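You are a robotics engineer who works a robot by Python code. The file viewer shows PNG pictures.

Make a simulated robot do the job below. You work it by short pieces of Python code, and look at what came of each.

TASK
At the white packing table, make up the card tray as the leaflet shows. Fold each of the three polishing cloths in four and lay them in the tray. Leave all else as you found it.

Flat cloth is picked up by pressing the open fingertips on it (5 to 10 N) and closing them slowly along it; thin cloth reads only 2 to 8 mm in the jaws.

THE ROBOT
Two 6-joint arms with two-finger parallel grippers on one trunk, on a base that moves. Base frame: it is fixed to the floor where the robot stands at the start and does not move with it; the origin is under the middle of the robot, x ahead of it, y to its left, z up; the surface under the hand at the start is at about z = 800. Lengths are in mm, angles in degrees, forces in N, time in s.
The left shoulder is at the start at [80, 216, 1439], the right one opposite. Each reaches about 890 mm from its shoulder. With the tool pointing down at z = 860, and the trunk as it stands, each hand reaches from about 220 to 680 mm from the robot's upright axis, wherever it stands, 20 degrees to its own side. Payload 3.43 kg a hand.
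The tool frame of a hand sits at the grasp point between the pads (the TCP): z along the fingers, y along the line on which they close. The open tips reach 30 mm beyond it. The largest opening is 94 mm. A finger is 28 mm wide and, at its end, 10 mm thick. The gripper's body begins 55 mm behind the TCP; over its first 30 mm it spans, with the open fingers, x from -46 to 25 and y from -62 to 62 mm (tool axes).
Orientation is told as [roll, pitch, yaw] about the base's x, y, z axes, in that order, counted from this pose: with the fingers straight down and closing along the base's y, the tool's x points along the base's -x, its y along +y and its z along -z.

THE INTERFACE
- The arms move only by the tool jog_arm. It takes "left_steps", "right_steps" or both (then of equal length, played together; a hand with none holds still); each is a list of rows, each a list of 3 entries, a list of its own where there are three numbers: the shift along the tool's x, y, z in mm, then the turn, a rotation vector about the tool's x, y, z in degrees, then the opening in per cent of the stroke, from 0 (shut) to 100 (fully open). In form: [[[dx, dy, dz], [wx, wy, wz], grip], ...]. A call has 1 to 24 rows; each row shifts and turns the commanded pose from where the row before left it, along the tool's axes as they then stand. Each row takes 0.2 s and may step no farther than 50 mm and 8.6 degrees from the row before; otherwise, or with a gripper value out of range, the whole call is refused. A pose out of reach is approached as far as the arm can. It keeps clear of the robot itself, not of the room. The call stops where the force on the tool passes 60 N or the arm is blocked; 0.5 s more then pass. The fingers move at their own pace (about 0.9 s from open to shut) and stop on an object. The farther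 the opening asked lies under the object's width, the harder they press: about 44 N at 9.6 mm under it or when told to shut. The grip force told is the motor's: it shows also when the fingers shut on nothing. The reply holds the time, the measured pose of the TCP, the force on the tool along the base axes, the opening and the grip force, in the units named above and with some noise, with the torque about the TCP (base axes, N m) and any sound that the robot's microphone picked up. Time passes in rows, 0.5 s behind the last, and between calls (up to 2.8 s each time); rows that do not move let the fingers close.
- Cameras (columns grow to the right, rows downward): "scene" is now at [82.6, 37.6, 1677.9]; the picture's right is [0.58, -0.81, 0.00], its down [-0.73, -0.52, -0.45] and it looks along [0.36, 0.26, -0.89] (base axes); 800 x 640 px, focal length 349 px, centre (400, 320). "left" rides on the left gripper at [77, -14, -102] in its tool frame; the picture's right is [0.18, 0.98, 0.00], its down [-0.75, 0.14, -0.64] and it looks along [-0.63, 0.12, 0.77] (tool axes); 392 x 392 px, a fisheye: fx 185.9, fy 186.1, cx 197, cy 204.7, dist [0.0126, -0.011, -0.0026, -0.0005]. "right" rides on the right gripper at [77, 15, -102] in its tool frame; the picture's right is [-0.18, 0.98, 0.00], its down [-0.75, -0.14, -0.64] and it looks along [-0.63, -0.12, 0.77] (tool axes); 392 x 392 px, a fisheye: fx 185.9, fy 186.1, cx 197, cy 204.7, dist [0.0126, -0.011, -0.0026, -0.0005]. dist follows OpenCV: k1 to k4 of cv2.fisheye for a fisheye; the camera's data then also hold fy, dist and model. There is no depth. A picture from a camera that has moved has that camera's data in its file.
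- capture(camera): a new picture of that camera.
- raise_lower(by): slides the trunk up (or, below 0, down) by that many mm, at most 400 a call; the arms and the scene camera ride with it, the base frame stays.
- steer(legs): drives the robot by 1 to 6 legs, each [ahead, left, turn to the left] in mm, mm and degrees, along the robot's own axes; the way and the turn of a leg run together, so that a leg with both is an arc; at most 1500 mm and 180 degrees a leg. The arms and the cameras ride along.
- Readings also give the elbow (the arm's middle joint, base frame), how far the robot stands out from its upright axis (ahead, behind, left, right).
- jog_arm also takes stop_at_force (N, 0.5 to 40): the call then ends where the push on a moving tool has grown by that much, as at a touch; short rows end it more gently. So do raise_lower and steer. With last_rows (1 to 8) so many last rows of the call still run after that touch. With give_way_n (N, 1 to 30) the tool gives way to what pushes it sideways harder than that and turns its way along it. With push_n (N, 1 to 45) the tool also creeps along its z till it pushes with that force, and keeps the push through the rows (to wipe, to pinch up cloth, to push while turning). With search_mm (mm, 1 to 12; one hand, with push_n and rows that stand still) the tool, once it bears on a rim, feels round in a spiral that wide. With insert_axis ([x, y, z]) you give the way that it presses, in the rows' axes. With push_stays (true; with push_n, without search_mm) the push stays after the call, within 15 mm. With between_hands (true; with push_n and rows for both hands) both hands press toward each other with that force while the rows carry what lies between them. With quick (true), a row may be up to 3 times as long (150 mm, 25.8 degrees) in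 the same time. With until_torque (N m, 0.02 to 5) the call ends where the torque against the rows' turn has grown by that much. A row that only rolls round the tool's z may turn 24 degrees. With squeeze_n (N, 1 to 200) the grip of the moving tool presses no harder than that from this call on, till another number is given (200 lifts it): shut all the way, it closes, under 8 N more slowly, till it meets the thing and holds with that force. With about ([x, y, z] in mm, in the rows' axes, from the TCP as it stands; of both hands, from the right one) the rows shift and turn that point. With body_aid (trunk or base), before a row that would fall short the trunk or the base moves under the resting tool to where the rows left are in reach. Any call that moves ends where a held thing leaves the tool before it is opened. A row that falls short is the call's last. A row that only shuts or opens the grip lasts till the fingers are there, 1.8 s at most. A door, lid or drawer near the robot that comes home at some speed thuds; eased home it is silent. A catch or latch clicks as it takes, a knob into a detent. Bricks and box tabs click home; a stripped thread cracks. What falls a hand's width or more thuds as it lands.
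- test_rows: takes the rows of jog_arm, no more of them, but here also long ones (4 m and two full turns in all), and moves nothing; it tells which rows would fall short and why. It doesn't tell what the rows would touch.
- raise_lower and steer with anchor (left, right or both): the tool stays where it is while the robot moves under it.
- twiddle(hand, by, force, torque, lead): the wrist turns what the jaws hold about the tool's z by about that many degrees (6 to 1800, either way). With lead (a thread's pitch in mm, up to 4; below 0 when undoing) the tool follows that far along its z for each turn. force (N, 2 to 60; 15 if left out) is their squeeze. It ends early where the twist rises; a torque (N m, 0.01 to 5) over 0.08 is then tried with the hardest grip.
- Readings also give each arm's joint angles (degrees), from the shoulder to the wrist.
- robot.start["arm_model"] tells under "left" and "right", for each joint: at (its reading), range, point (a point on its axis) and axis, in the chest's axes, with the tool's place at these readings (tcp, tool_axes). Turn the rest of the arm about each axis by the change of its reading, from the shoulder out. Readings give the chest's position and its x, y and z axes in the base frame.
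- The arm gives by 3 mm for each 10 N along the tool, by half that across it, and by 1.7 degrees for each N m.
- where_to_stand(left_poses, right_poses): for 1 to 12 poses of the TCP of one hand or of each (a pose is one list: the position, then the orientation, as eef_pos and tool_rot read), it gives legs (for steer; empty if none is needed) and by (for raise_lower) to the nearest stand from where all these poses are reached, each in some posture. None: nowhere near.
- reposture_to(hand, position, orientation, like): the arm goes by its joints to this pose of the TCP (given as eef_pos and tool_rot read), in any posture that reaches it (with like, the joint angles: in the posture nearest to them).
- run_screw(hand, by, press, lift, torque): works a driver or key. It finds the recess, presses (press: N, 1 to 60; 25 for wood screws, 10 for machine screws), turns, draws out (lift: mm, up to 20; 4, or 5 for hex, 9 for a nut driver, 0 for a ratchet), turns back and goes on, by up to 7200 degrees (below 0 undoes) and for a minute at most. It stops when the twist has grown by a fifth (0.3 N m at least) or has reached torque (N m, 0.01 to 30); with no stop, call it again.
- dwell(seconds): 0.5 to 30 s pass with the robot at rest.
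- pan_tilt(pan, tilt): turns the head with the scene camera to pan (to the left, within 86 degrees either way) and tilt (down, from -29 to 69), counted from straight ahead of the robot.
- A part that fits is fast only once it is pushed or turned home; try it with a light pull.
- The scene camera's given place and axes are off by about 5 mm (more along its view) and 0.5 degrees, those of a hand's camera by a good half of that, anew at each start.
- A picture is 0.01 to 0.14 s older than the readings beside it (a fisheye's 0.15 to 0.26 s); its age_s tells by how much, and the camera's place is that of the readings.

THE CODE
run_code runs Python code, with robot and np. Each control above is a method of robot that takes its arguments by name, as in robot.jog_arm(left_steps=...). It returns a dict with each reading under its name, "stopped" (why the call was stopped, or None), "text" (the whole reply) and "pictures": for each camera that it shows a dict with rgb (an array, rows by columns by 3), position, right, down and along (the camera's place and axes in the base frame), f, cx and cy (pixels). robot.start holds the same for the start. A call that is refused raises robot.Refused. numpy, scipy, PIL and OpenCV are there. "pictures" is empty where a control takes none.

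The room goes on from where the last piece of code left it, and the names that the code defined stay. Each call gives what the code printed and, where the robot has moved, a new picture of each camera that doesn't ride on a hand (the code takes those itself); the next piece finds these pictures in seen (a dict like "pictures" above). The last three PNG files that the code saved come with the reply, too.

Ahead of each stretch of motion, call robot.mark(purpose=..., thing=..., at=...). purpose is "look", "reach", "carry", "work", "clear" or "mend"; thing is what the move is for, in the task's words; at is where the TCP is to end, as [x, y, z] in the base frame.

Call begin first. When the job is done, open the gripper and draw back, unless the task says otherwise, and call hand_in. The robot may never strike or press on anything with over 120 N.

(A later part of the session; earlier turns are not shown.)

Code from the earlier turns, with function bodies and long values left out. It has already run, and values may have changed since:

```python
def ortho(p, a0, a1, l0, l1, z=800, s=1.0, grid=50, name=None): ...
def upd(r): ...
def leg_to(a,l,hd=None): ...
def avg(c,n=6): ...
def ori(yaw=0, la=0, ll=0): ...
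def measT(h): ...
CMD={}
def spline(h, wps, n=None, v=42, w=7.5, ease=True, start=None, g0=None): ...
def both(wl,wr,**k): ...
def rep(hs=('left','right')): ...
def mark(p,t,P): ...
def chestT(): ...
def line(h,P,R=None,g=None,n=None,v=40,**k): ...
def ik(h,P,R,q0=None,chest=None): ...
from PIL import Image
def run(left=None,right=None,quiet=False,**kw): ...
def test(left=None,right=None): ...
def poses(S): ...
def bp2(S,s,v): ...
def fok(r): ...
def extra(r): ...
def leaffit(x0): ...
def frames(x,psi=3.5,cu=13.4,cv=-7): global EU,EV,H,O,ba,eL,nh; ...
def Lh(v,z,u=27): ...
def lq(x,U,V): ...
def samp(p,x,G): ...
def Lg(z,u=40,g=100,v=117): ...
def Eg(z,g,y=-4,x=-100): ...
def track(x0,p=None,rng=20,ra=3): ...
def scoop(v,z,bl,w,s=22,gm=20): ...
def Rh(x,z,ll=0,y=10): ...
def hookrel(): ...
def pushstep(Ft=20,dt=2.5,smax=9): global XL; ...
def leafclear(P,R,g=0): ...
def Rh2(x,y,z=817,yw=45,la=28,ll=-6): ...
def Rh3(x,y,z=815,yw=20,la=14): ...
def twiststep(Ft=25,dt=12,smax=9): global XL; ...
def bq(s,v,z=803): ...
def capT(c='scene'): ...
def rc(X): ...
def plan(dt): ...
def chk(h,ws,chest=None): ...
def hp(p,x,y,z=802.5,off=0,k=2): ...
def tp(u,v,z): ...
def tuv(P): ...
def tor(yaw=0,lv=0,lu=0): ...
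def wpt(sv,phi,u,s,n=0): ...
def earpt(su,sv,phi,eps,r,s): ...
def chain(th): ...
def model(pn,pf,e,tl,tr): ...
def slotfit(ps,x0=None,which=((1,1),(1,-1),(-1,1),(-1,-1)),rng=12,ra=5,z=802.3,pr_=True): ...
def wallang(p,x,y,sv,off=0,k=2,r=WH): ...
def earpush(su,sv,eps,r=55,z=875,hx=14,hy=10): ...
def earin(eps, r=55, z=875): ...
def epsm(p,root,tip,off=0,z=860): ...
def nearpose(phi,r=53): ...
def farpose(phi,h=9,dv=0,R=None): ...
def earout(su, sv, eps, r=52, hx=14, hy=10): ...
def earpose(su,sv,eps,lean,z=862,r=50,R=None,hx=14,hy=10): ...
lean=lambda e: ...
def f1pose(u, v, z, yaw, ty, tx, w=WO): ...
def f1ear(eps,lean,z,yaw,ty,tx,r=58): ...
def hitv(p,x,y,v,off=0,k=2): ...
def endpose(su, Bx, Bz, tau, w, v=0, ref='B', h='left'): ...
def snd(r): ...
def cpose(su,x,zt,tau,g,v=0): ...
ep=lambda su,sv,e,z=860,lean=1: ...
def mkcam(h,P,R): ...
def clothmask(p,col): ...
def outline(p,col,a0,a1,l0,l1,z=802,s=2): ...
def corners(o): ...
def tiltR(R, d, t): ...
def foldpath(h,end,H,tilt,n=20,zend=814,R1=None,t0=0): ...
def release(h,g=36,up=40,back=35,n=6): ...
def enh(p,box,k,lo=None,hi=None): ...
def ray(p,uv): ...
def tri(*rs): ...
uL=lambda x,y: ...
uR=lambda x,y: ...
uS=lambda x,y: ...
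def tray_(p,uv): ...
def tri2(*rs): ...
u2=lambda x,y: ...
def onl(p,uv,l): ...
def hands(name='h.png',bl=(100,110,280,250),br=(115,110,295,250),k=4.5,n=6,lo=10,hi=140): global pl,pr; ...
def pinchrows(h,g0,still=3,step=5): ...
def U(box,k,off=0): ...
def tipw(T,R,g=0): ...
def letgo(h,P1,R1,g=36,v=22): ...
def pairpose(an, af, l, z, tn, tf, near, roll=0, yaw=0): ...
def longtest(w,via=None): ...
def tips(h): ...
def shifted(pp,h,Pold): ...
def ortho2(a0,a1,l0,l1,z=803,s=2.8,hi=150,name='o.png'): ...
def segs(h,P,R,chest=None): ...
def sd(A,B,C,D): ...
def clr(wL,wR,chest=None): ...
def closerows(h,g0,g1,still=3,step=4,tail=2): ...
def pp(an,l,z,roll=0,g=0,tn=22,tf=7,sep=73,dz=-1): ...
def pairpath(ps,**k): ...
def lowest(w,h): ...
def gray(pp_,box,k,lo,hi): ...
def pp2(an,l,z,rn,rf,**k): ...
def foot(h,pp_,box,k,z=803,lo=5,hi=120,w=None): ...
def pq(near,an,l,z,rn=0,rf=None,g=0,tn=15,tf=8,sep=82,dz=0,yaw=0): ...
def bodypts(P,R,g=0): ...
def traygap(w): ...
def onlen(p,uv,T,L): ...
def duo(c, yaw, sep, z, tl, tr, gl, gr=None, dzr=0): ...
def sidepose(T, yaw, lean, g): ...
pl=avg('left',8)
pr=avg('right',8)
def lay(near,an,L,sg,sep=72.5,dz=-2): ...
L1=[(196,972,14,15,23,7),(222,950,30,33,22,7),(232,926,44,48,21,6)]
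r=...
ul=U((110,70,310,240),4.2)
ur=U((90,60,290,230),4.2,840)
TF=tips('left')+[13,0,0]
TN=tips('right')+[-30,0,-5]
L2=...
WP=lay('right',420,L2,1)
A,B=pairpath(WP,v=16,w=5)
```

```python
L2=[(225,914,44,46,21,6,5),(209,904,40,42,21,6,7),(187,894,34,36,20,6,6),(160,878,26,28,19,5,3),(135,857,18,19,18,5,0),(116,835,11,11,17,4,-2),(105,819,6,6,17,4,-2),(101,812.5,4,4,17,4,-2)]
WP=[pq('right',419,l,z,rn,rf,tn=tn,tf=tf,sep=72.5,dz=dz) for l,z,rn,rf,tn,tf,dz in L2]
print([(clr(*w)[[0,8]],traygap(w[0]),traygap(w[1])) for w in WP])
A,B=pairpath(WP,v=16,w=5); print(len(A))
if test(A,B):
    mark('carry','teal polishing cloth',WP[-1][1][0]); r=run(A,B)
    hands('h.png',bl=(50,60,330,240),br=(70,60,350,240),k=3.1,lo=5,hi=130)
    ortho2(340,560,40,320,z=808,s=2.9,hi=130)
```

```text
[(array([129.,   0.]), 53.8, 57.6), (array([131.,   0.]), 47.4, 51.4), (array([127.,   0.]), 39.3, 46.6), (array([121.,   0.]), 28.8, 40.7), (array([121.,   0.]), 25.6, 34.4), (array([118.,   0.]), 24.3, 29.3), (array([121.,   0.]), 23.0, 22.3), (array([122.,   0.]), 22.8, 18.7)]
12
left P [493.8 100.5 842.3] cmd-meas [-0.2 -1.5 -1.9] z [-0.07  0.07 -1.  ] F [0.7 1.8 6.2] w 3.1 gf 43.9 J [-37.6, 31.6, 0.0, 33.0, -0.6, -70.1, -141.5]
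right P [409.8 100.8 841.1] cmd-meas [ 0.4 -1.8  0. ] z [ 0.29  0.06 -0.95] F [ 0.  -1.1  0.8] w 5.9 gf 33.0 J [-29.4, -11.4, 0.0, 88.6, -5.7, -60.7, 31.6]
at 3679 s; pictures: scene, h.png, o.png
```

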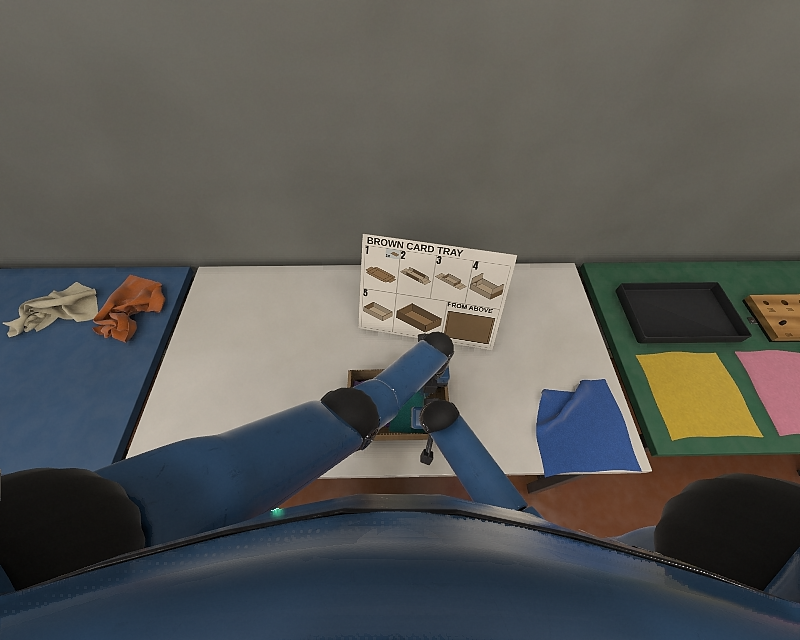

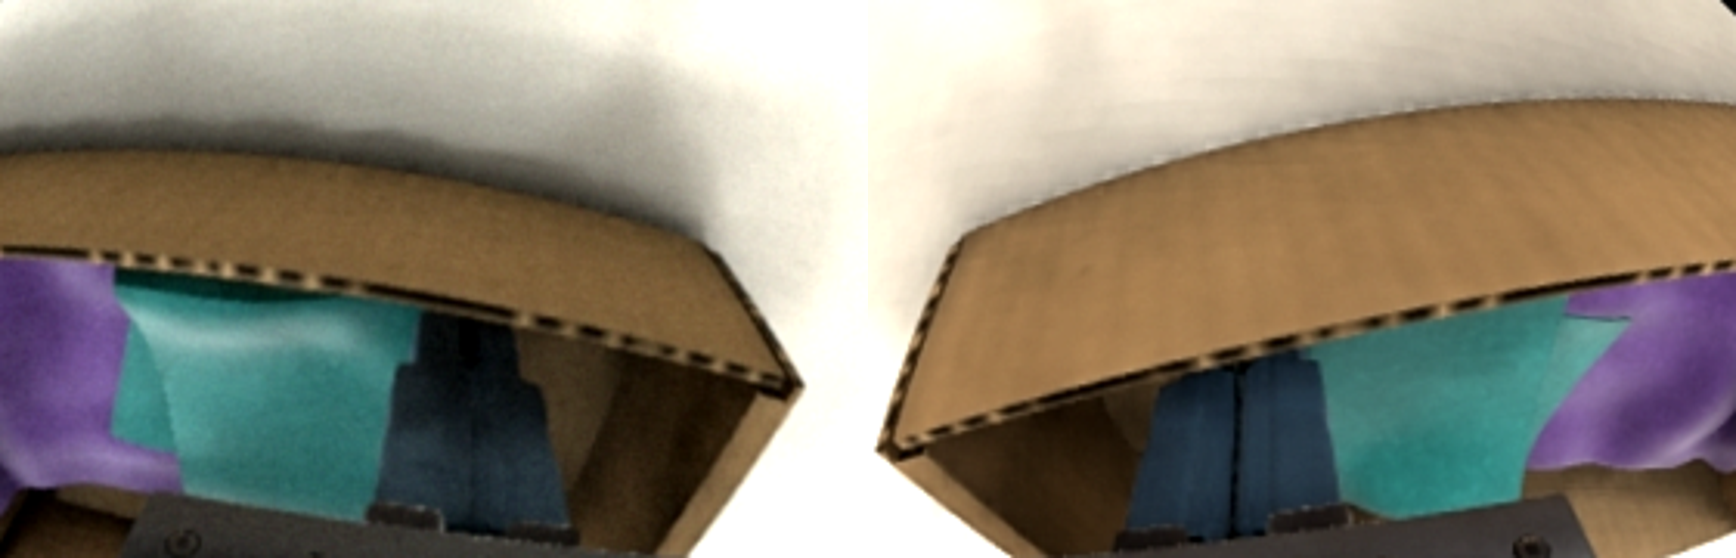

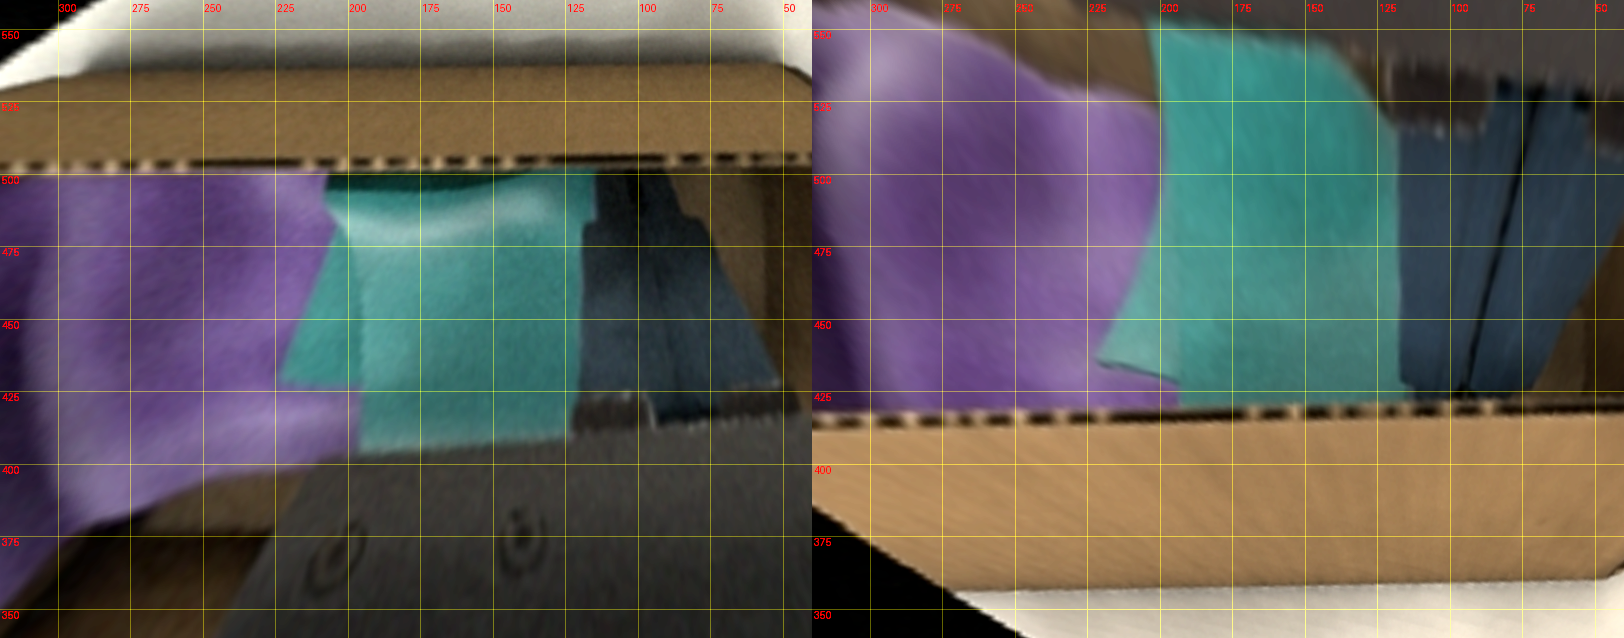

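```python
REL=[(101,813.5,4,8),(101,816,4,14),(100,821,3,18),(97,829,2,18),(93,839,1,18),(89,851,0,18),(87,867,0,20),(86,888,0,24),(86,905,0,26)]
WP=[pq('right',419-0.12*(z-812),l,z,ro,g=g,tn=17+(z-812)*0.045,tf=4+(z-812)*0.02,sep=72.5+(z-812)*0.12,dz=-2) for l,z,ro,g in REL]
WP=WP[:2]+WP[1:]
print([(traygap(w[0]),traygap(w[1]),clr(*w)[0]) for w in WP])
A=[w[0] for w in WP]; B=[w[1] for w in WP]
if test(A,B):
    mark('clear','teal polishing cloth',B[-1][0]); r=run(A,B)
    hands('h.png',bl=(50,50,310,240),br=(90,50,350,240),k=3.3,lo=5,hi=130)
    ortho2(340,560,40,320,z=812,s=2.9,hi=130)
    ps=avg('scene',10); I=ortho(ps,240,580,-480,-150,z=803,s=3.2,grid=50); Image.fromarray((np.clip(np.array(I)/200,0,1)*255).astype(np.uint8)).save('s.png')
```

```text
[(22.8, 19.6, np.float64(123.0)), (21.1, 20.2, np.float64(122.0)), (21.1, 20.2, np.float64(122.0)), (19.9, 19.5, np.float64(121.0)), (19.4, 19.3, np.float64(120.0)), (18.1, 17.8, np.float64(120.0)), (16.8, 16.3, np.float64(120.0)), (16.6, 16.6, np.float64(121.0)), (24.8, 23.5, np.float64(122.0)), (39.7, 38.1, np.float64(124.0))]
left P [494.2  88.3 932.9] cmd-meas [ 0.4 -2.3 -0.1] z [-0.1 -0.  -1. ] F [0.5 1.4 0.8] w 24.1 gf 0.1 J [-37.0, 23.7, 0.0, 63.7, 3.6, -91.8, -142.5]
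right P [396.2  87.8 933.5] cmd-meas [ 0.8 -1.8 -0.5] z [ 0.36  0.   -0.93] F [-0.3 -2.5 -1.7] w 22.8 gf 0.0 J [-32.6, -18.1, 0.0, 110.3, -11.4, -74.3, 33.3]
at 3682 s; pictures: scene, h.png, o.png, s.png
```

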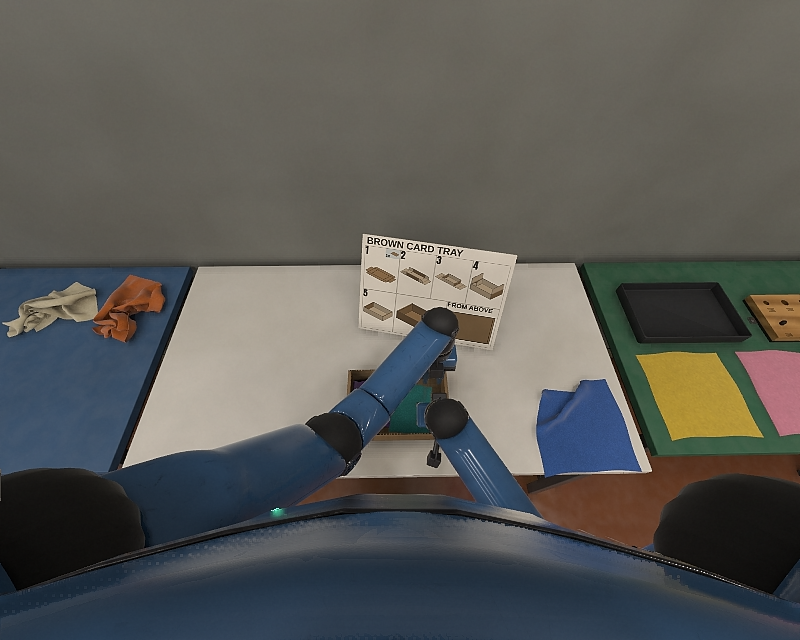

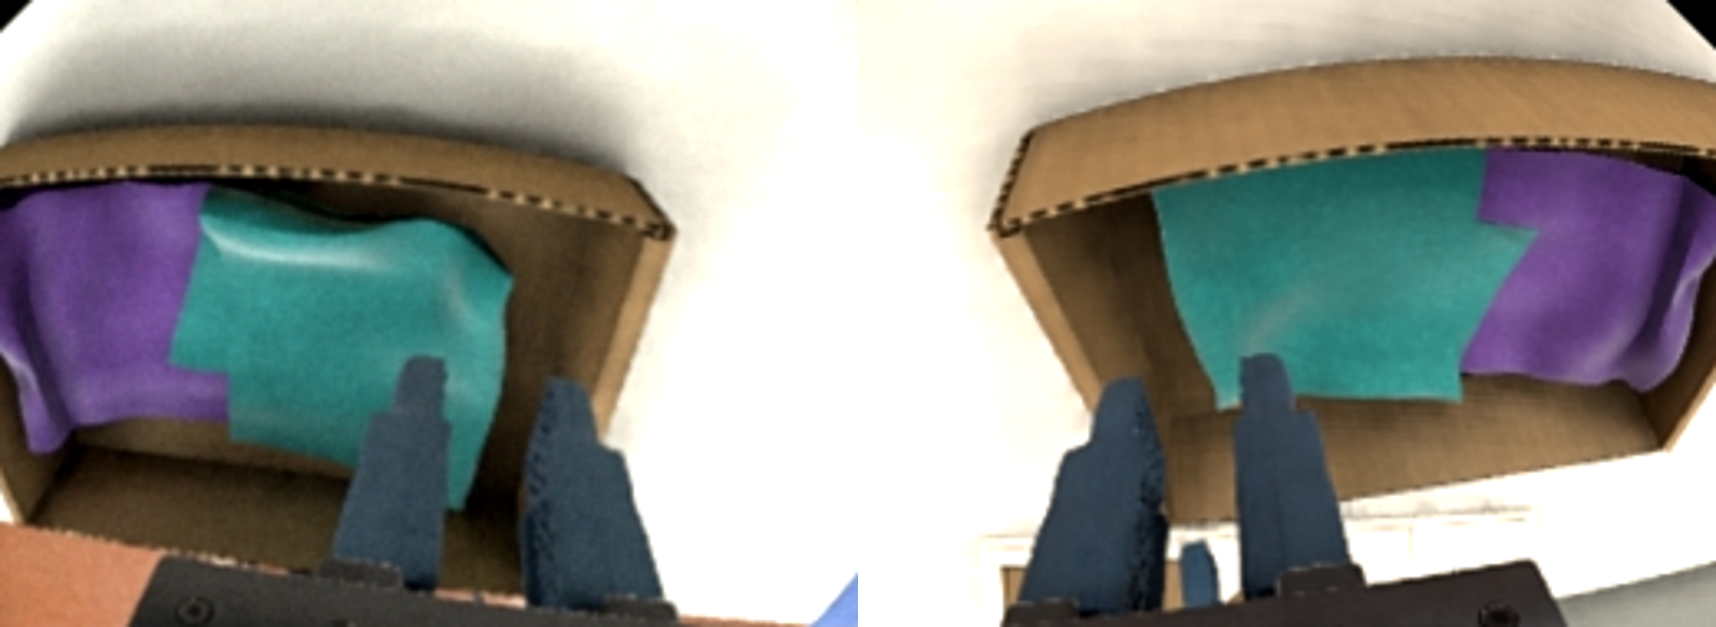

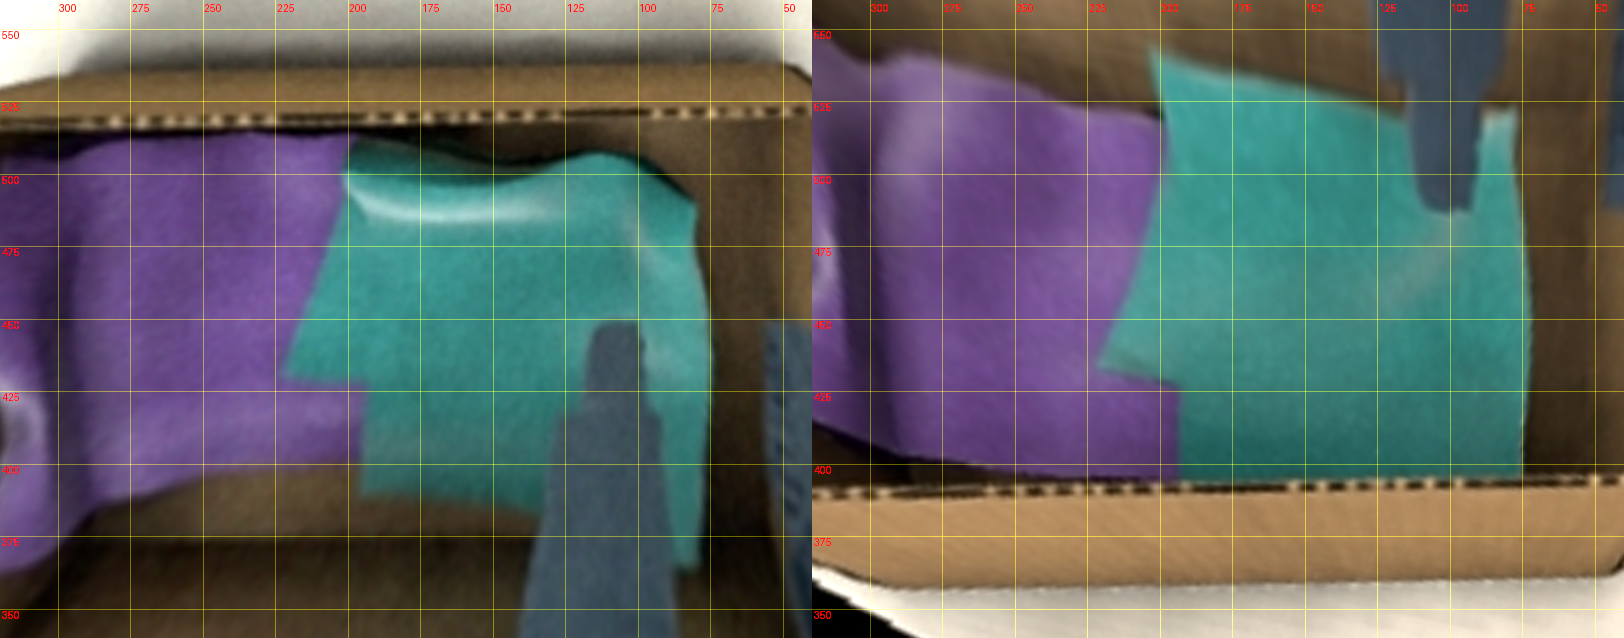

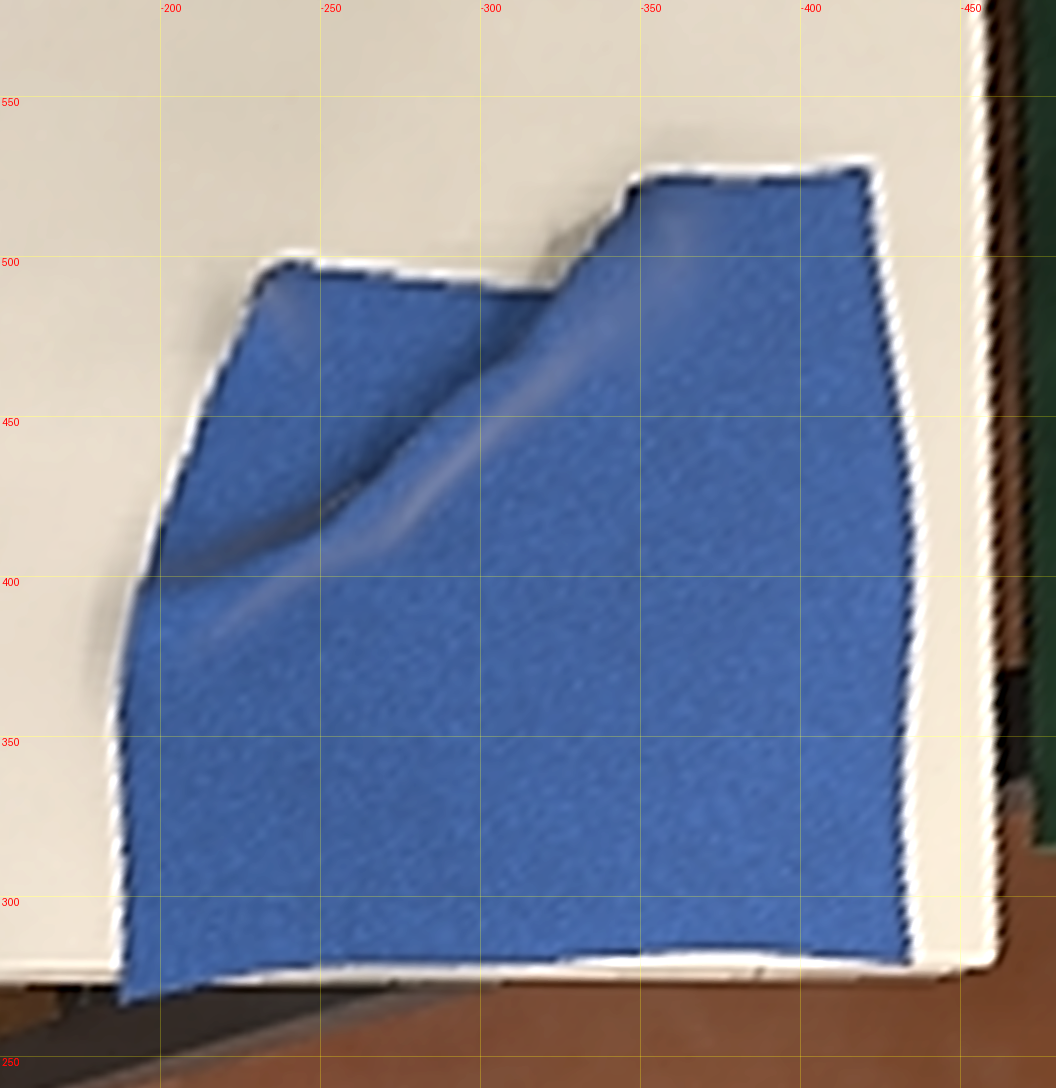

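```python
for a,z,t in((450,1000,5),(470,1100,15),(500,1205,30),(520,1205,35),(540,1205,40),(500,1205,40),(480,1205,35),(520,1205,45)):
    w=tipw([a,150,z],ori(-90,t),0); q,v=ik('left',w[0],w[1]); print(a,z,t,q.round(),round(v,1))
pl=avg('left',12); pr=avg('right',12)
A=gray(pl,(90,95,215,215),7,5,130); B=gray(pr,(170,85,310,185),6.5,5,130)
I=Image.new('RGB',(A.width+B.width,A.height)); I.paste(A,(0,0)); I.paste(B,(A.width,0)); I.save('h.png')
```

```text
450 1000 5 [ -37.    7.    0.  105.   -3. -108.  -53.] 0.0
470 1100 15 [ -39.   11.    0.  118.  -11. -117.  -56.] 1.8
500 1205 30 [ -42.   17.    0.  128.  -23. -120.  -63.] 4.8
520 1205 35 [ -42.   16.    0.  127.  -25. -113.  -64.] 0.0
540 1205 40 [ -41.   15.    0.  125.  -27. -106.  -64.] 0.0
500 1205 40 [ -46.   11.    0.  131.  -30. -109.  -62.] 0.0
480 1205 35 [ -47.   13.    0.  132.  -28. -116.  -62.] 1.3
520 1205 45 [ -45.   10.    0.  129.  -31. -102.  -61.] 0.0
at 3682 s; pictures: h.png
```

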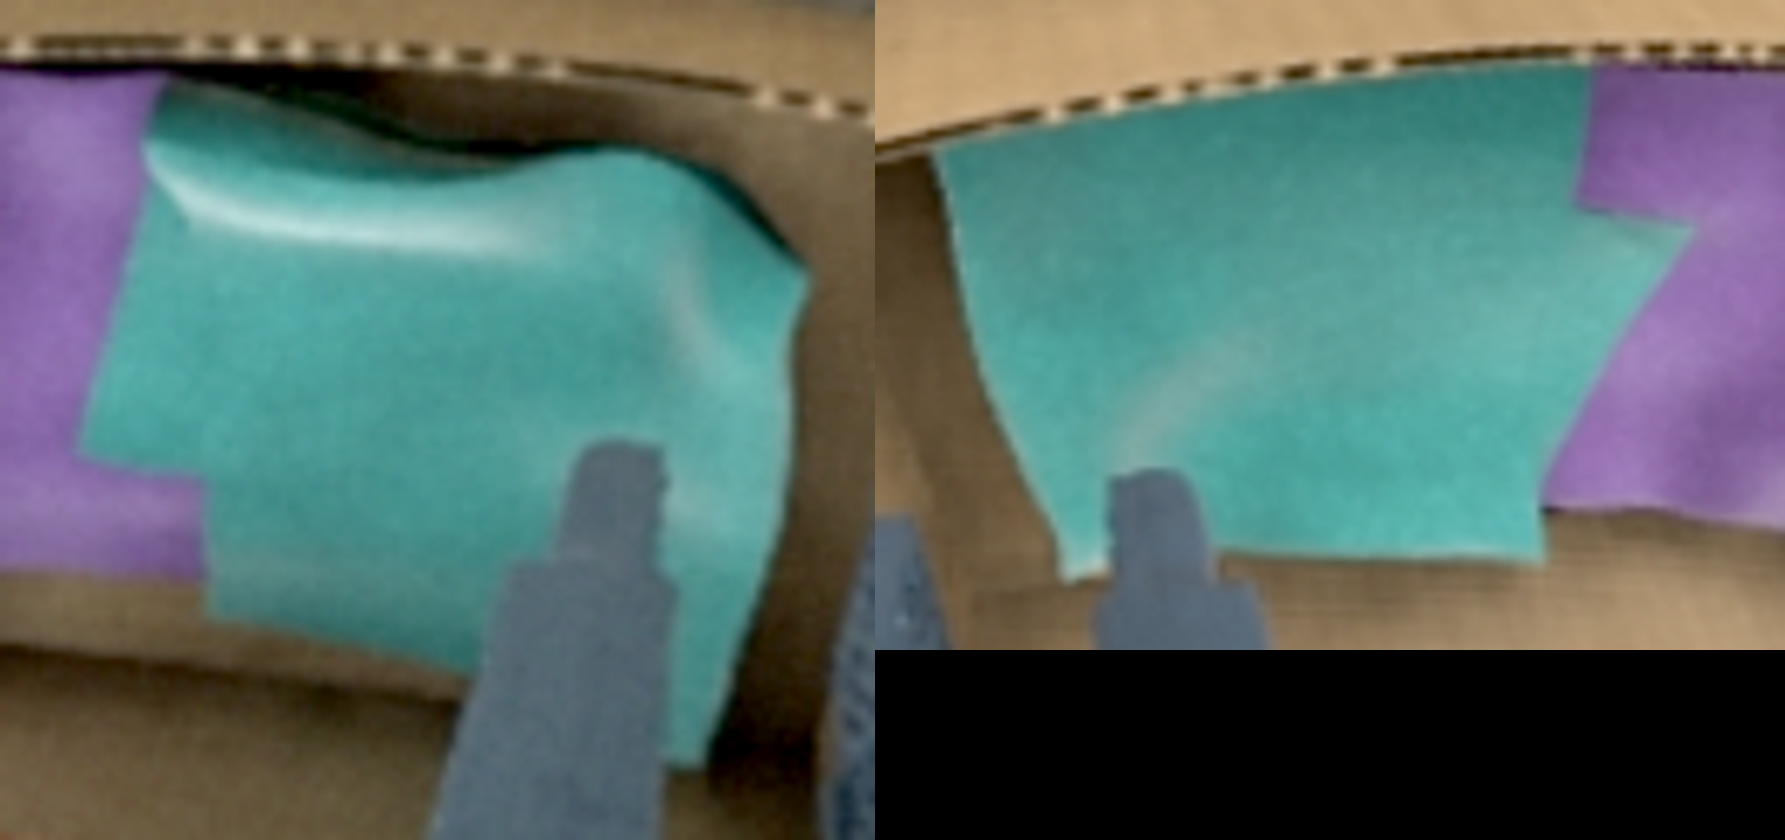

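```python
wl=[tipw([470,150,900],ori(-138,-3),30),tipw([415,172,885],ori(-95,0),30),tipw([408,173,858],ori(-90,0),30)]
wr=[tipw([385,30,905],ori(42,12),36),tipw([395,-25,905],ori(85,2),36),tipw([400,-35,905],ori(90,0),36)]
A,B=both(wl,wr,v=28,w=8); print(len(A),[clr(x,y)[[0,1,2,8]] for x,y in list(zip(A,B))[::3]],traygap(wl[-1]),traygap(tipw([408,173,805],ori(-90,0),30)))
if test(A,B):
    mark('mend','teal polishing cloth',wl[-1][0]-[0,0,50]); r=run(A,B)
    pl=avg('left',10); foot('left',pl,(120,90,290,230),6,z=809,hi=130).save('h.png')
    I=ortho(pl,350,540,50,280,z=810,s=4,grid=25); Image.fromarray((np.clip(np.array(I)/130,0,1)*255).astype(np.uint8)).save('o.png')
```

```text
13 [array([130., 190., 130.,   0.]), array([167., 190., 166.,   0.]), array([186., 189., 185.,   0.]), array([190., 190., 189.,   0.]), array([213., 213., 208.,   0.])] 18.7 10.5
left P [408.1 175.  887.3] cmd-meas [-0.1 -2.   0.7] z [-0.  0. -1.] F [0.5 1.4 2. ] w 28.3 gf 0.1 J [-36.4, 0.9, 0.0, 86.6, 0.0, -87.5, -53.1]
right P [399.4 -33.4 935. ] cmd-meas [ 0.6 -1.6  0. ] z [-0. -0. -1.] F [ 1.8 -1.1 -1.3] w 33.9 gf 0.1 J [-2.1, -11.8, 0.0, 107.9, -0.1, -96.3, -88.2]
at 3685 s; pictures: scene, h.png, o.png
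```

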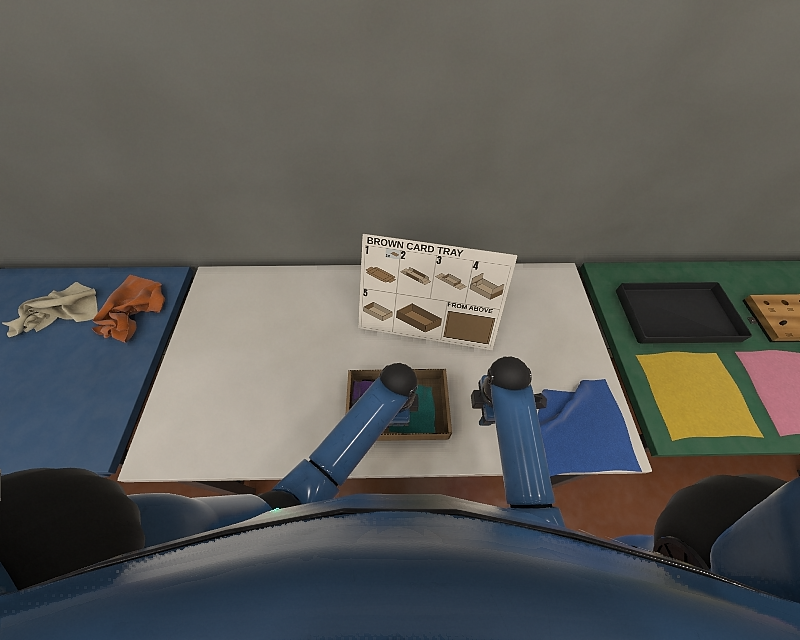

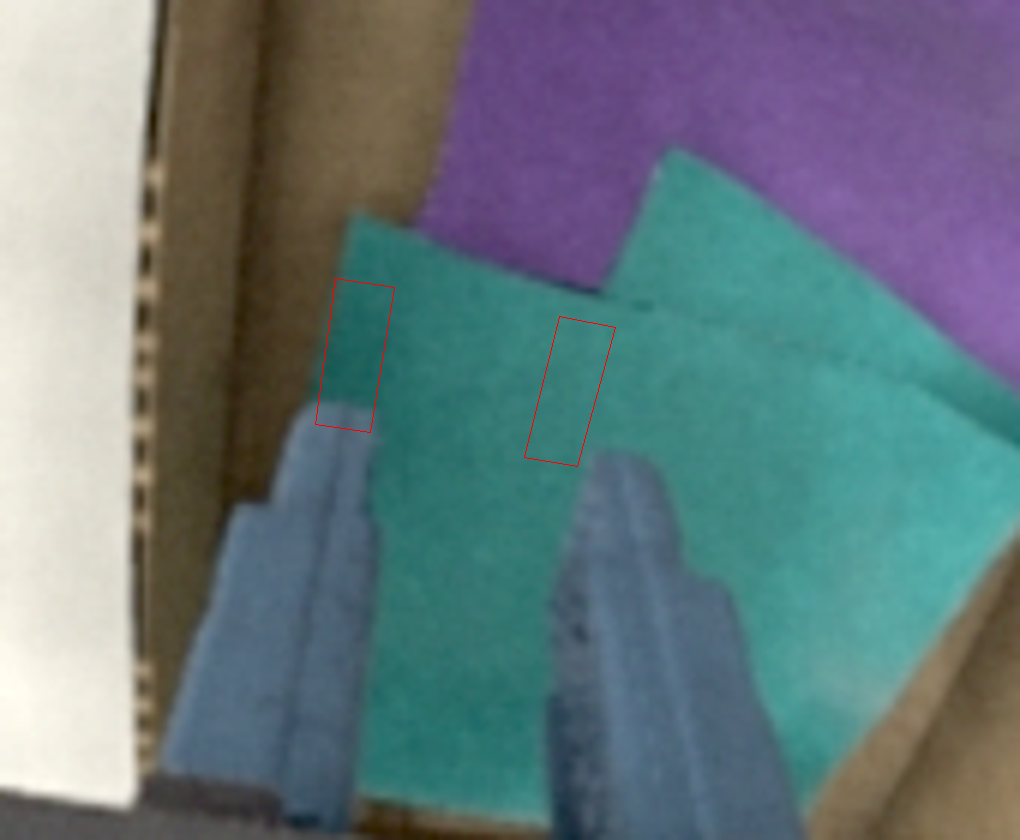

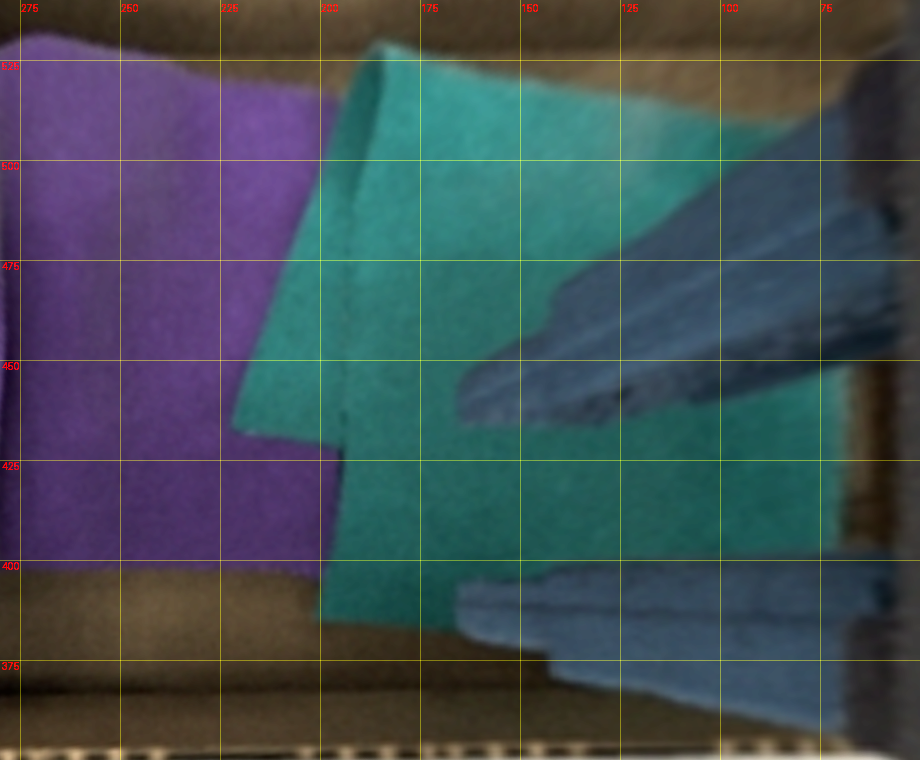

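```python
F=tipw([408,174,808],ori(-93,3),30)
A=line('left',F[0],F[1],30,v=14)
mark('mend','teal polishing cloth',F[0]); r=run(A)
r=run(pinchrows('left',30,step=4),push_n=8)
pl=avg('left',10); gray(pl,(130,100,280,220),7,5,130).save('h.png')
```

```text
left P [406.5 176.2 837.9] cmd-meas [-0.1 -2.2  0.1] z [ 0.05  0.   -1.  ] F [1.  2.2 3.5] w 28.3 gf 0.0 J [-37.5, 1.2, 0.0, 77.0, -2.0, -75.8, -54.7]
left P [406.6 175.8 836.8] cmd-meas [ 0.  -0.3 -2.5] z [ 0.06 -0.   -1.  ] F [0.5 1.6 8.2] w 2.1 gf 16.3 J [-37.5, 1.2, 0.0, 76.8, -1.9, -75.2, -54.8]
at 3695 s; pictures: scene, h.png
```

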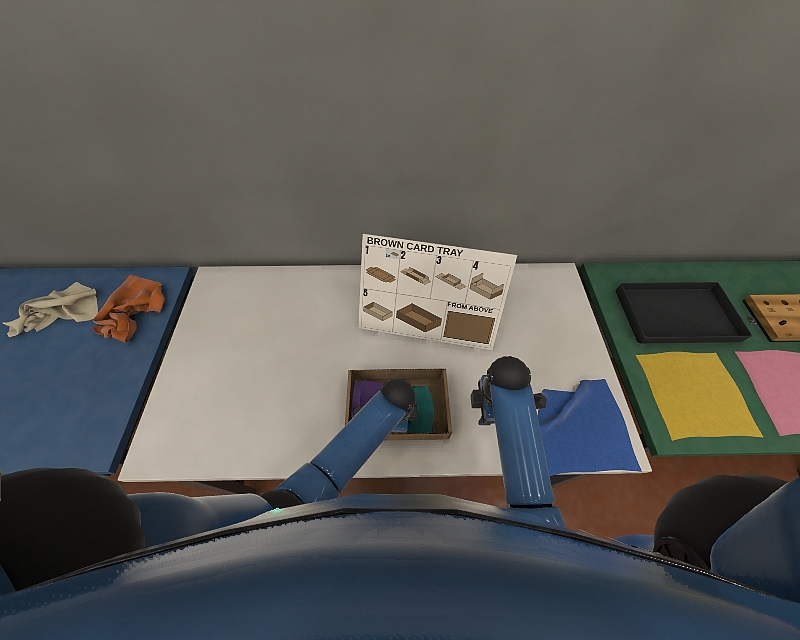

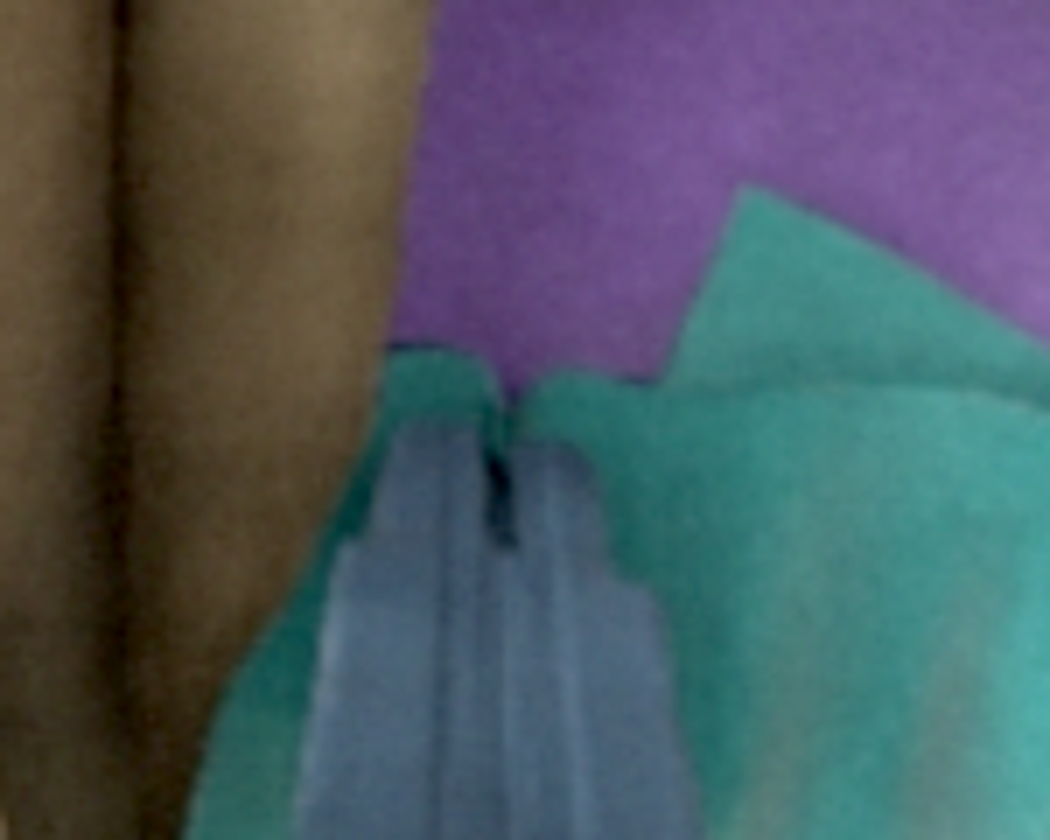

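```python
wl=[tipw([410,172,835],ori(-93,3),0),tipw([435,145,920],ori(-90,4),0),tipw([455,130,1020],ori(-90,12),0),tipw([470,130,1120],ori(-90,27),0),tipw([485,135,1210],ori(-90,42),0)]
A=spline('left',wl,v=26,w=5); print(len(A))
if test(A):
    mark('mend','teal polishing cloth',wl[-1][0]); r=run(A)
    ps=avg('scene',8); enh(ps,(330,280,520,450),6,5,190).save('s.png')
    hands('h.png',bl=(0,0,392,392),br=(0,0,392,392),k=2.2,lo=5,hi=190)
```

```text
17
left P [ 466.   134.8 1232.9] cmd-meas [-1.1  0.2 -0.6] z [ 0.66  0.   -0.75] F [1.9 1.1 1.6] w 2.1 gf 15.9 J [-50.3, 11.3, 0.0, 131.1, -33.3, -109.8, -59.8]
at 3704 s; pictures: scene, s.png, h.png
```

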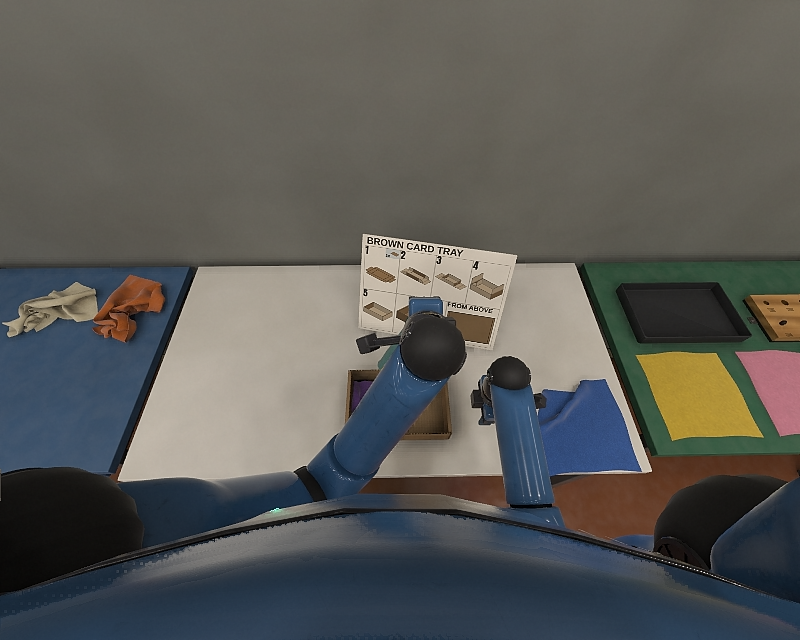

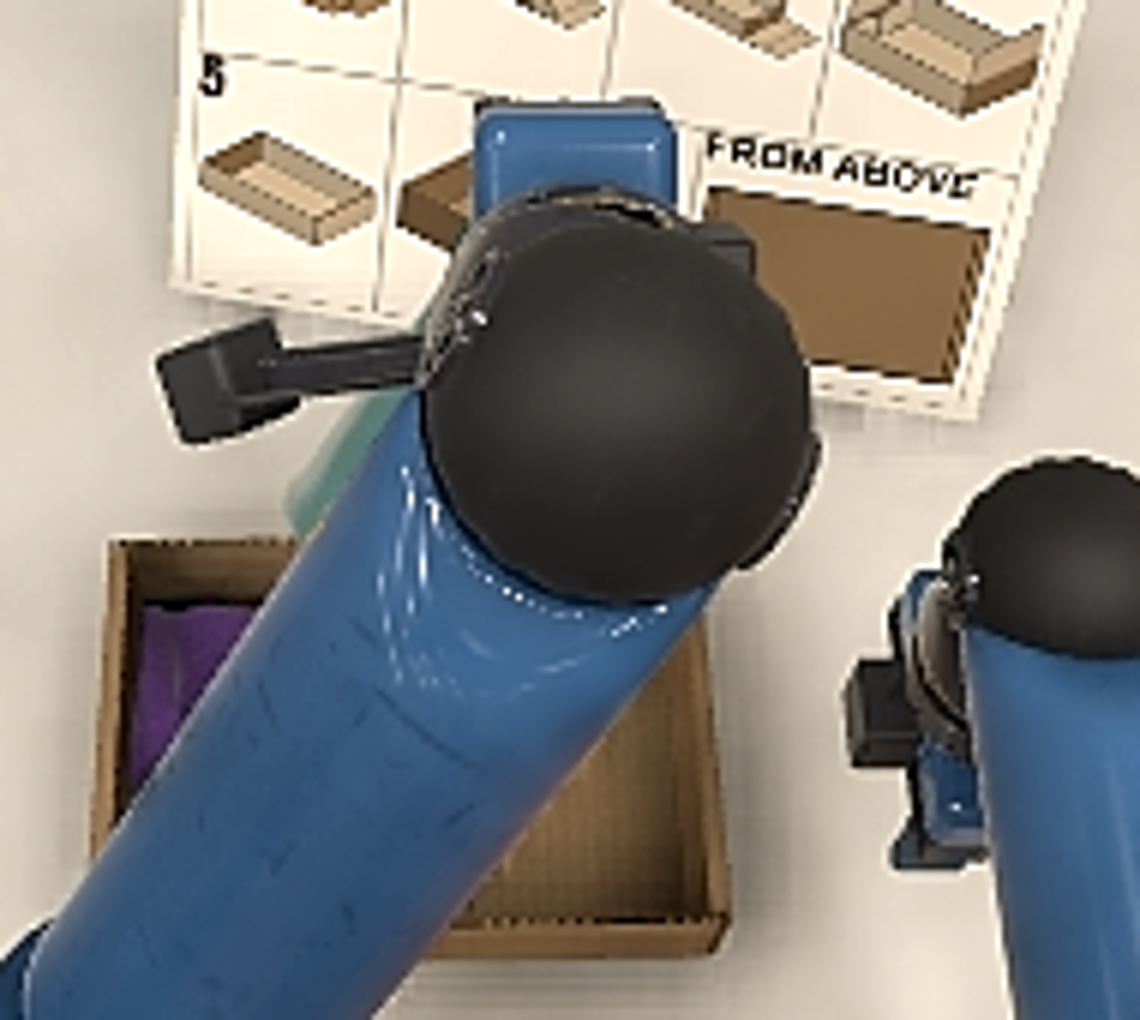

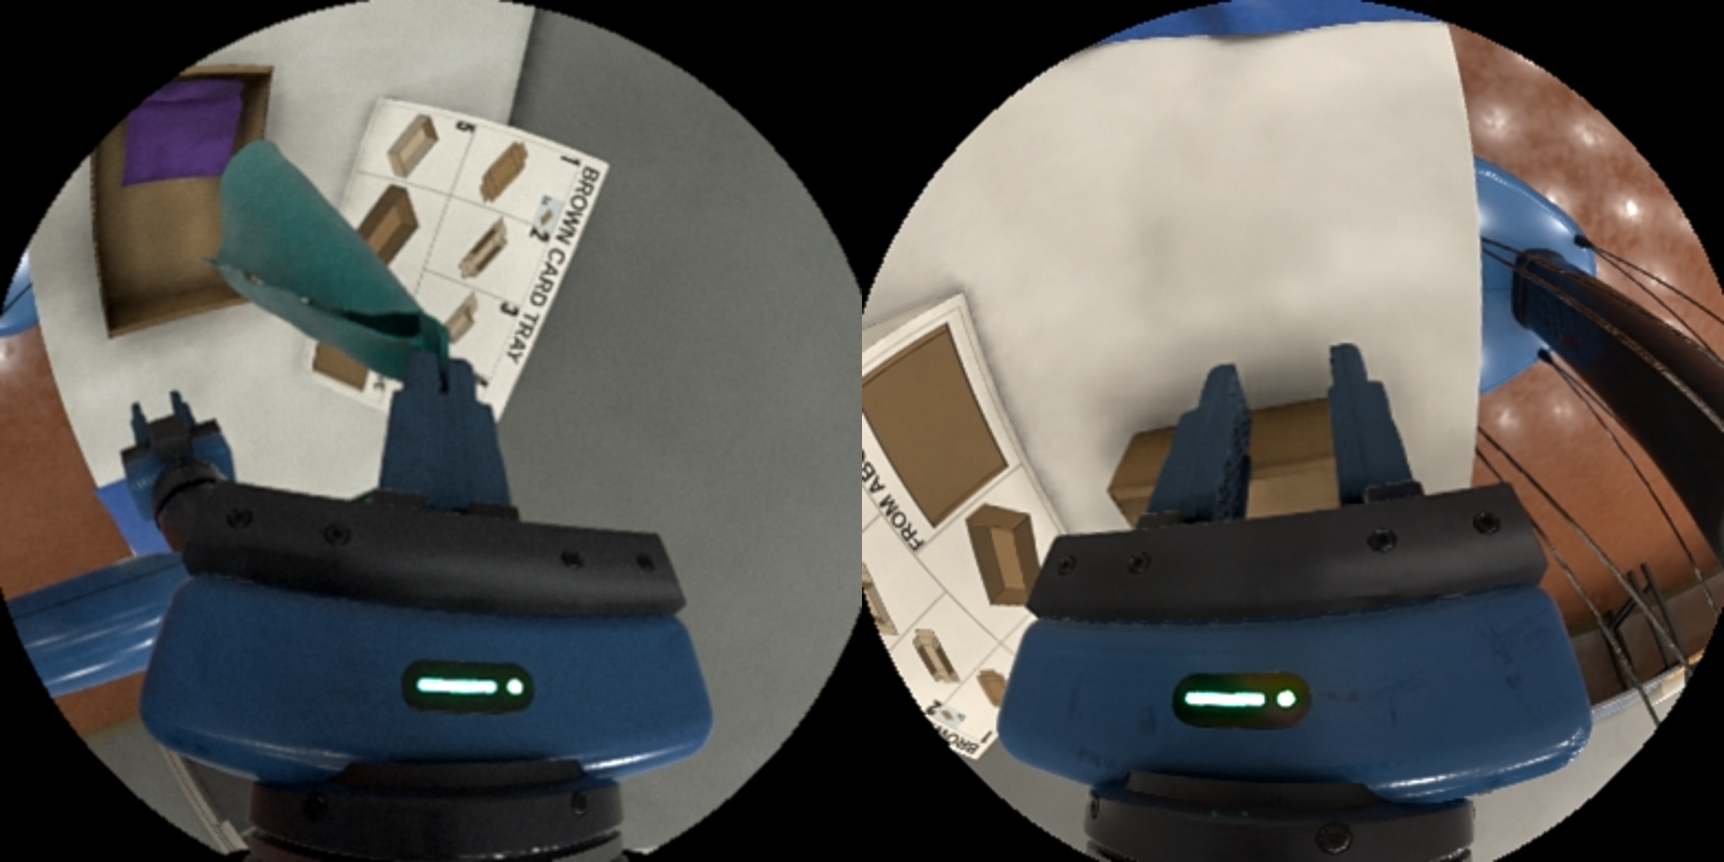

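```python
mark('mend','teal polishing cloth',CMD['left'][0]+[0,380,0])
r=upd(robot.steer(legs=[leg_to(44,550)])); print(r['stopped'],extra(r))
for h in('left','right'): CMD[h]=measT(h)
print(chestT()[0],tips('left'),tips('right'))
wl=[tipw([455,600,1175],ori(-90,36),0),tipw([400,660,1140],ori(-90,32),0)]
A=spline('left',wl,v=26,w=5); print(chk('left',A)[::3])
if test(A):
    r=run(A)
    ps=avg('scene',8); enh(ps,(270,340,450,480),7,5,190).save('s.png')
    hands('h.png',bl=(30,20,250,220),br=(0,0,392,392),k=3,lo=5,hi=190)
```

```text
None []
[  44.15386732  547.7662695  1505.3       ] [ 491.05318209  513.56268959 1209.46619396] [406.61124823 345.50157498 905.10004569]
[[ -49.   10.  133.  -32. -110.  -60.    0.]
 [ -42.    1.  141.  -25. -110.  -63.    0.]
 [ -36.  -11.  148.  -20. -108.  -65.    1.]
 [ -35.  -17.  151.  -18. -105.  -65.    4.]]
TEST ['left hand would fall short: row 7, 8, 9 (row 7: joint 3 at its end (1 is at the shoulder); short by 13.0 mm and 1.0 degrees; no clear posture reaches the last pose from here; it does with the base 0.0 mm ahead and 100.0 to the left; it does with the tool turned by [10.0, 8.0, 8.0] degrees about the base axes; with body_aid the robot looks for a place from which the rows are in reach)']
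at 3707 s; pictures: scene
```

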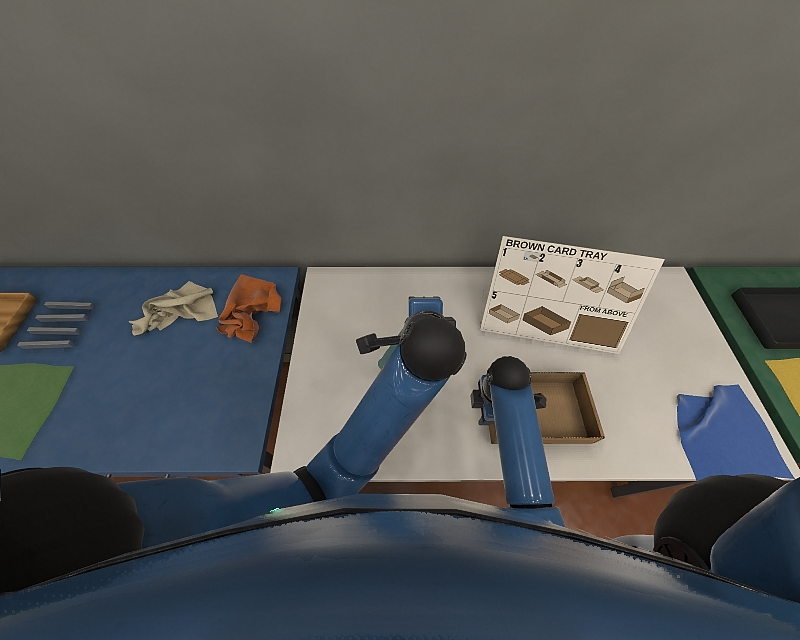

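```python
wl=[tipw([488,525,1165],ori(-90,35),0),tipw([478,560,1118],ori(-90,26),0),tipw([465,635,1050],ori(-90,14),0),tipw([452,712,975],ori(-90,4,-4),0),tipw([445,765,915],ori(-90,0,-10),0)]
wr=[tipw([405,380,910],ori(90,0),36),tipw([410,480,905],ori(90,0),36)]
A,B=both(wl,wr,v=28,w=5); print(len(A),chk('left',A)[::3])
if test(A,B):
    mark('mend','teal polishing cloth',wl[-1][0]); r=run(A,B)
    ps=avg('scene',8); I=ortho(ps,300,600,440,840,z=803,s=2.8,grid=50); Image.fromarray((np.clip(np.array(I)/180,0,1)*255).astype(np.uint8)).save('s.png')
    hands('h.png',bl=(60,60,330,300),br=(60,60,330,300),k=3,lo=5,hi=190)
```

```text
16 [[ -49.   10.  130.  -31. -109.  -59.    0.]
 [ -41.    5.  128.  -19. -110.  -59.    0.]
 [ -29.   -1.  126.   -9. -109.  -65.    0.]
 [ -16.   -5.  121.   -1. -106.  -74.    0.]
 [  -3.   -6.  112.    6. -103.  -86.    0.]
 [   7.   -5.  103.   10.  -99.  -96.    0.]]
left P [444.  773.4 944.4] cmd-meas [ 1.  -3.2  0.1] z [ 0.01 -0.18 -0.98] F [1.3 0.8 1.3] w 2.1 gf 16.2 J [7.3, -5.4, 0.0, 103.0, 10.3, -98.4, -95.9]
right P [409.9 482.7 935.5] cmd-meas [ 0.1 -2.7 -0.5] z [-0. -0. -1.] F [ 1.5 -1.3 -1.7] w 33.9 gf 0.0 J [-27.1, -5.6, 0.0, 102.2, -0.2, -96.7, -62.7]
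at 3715 s; pictures: scene, s.png, h.png
```

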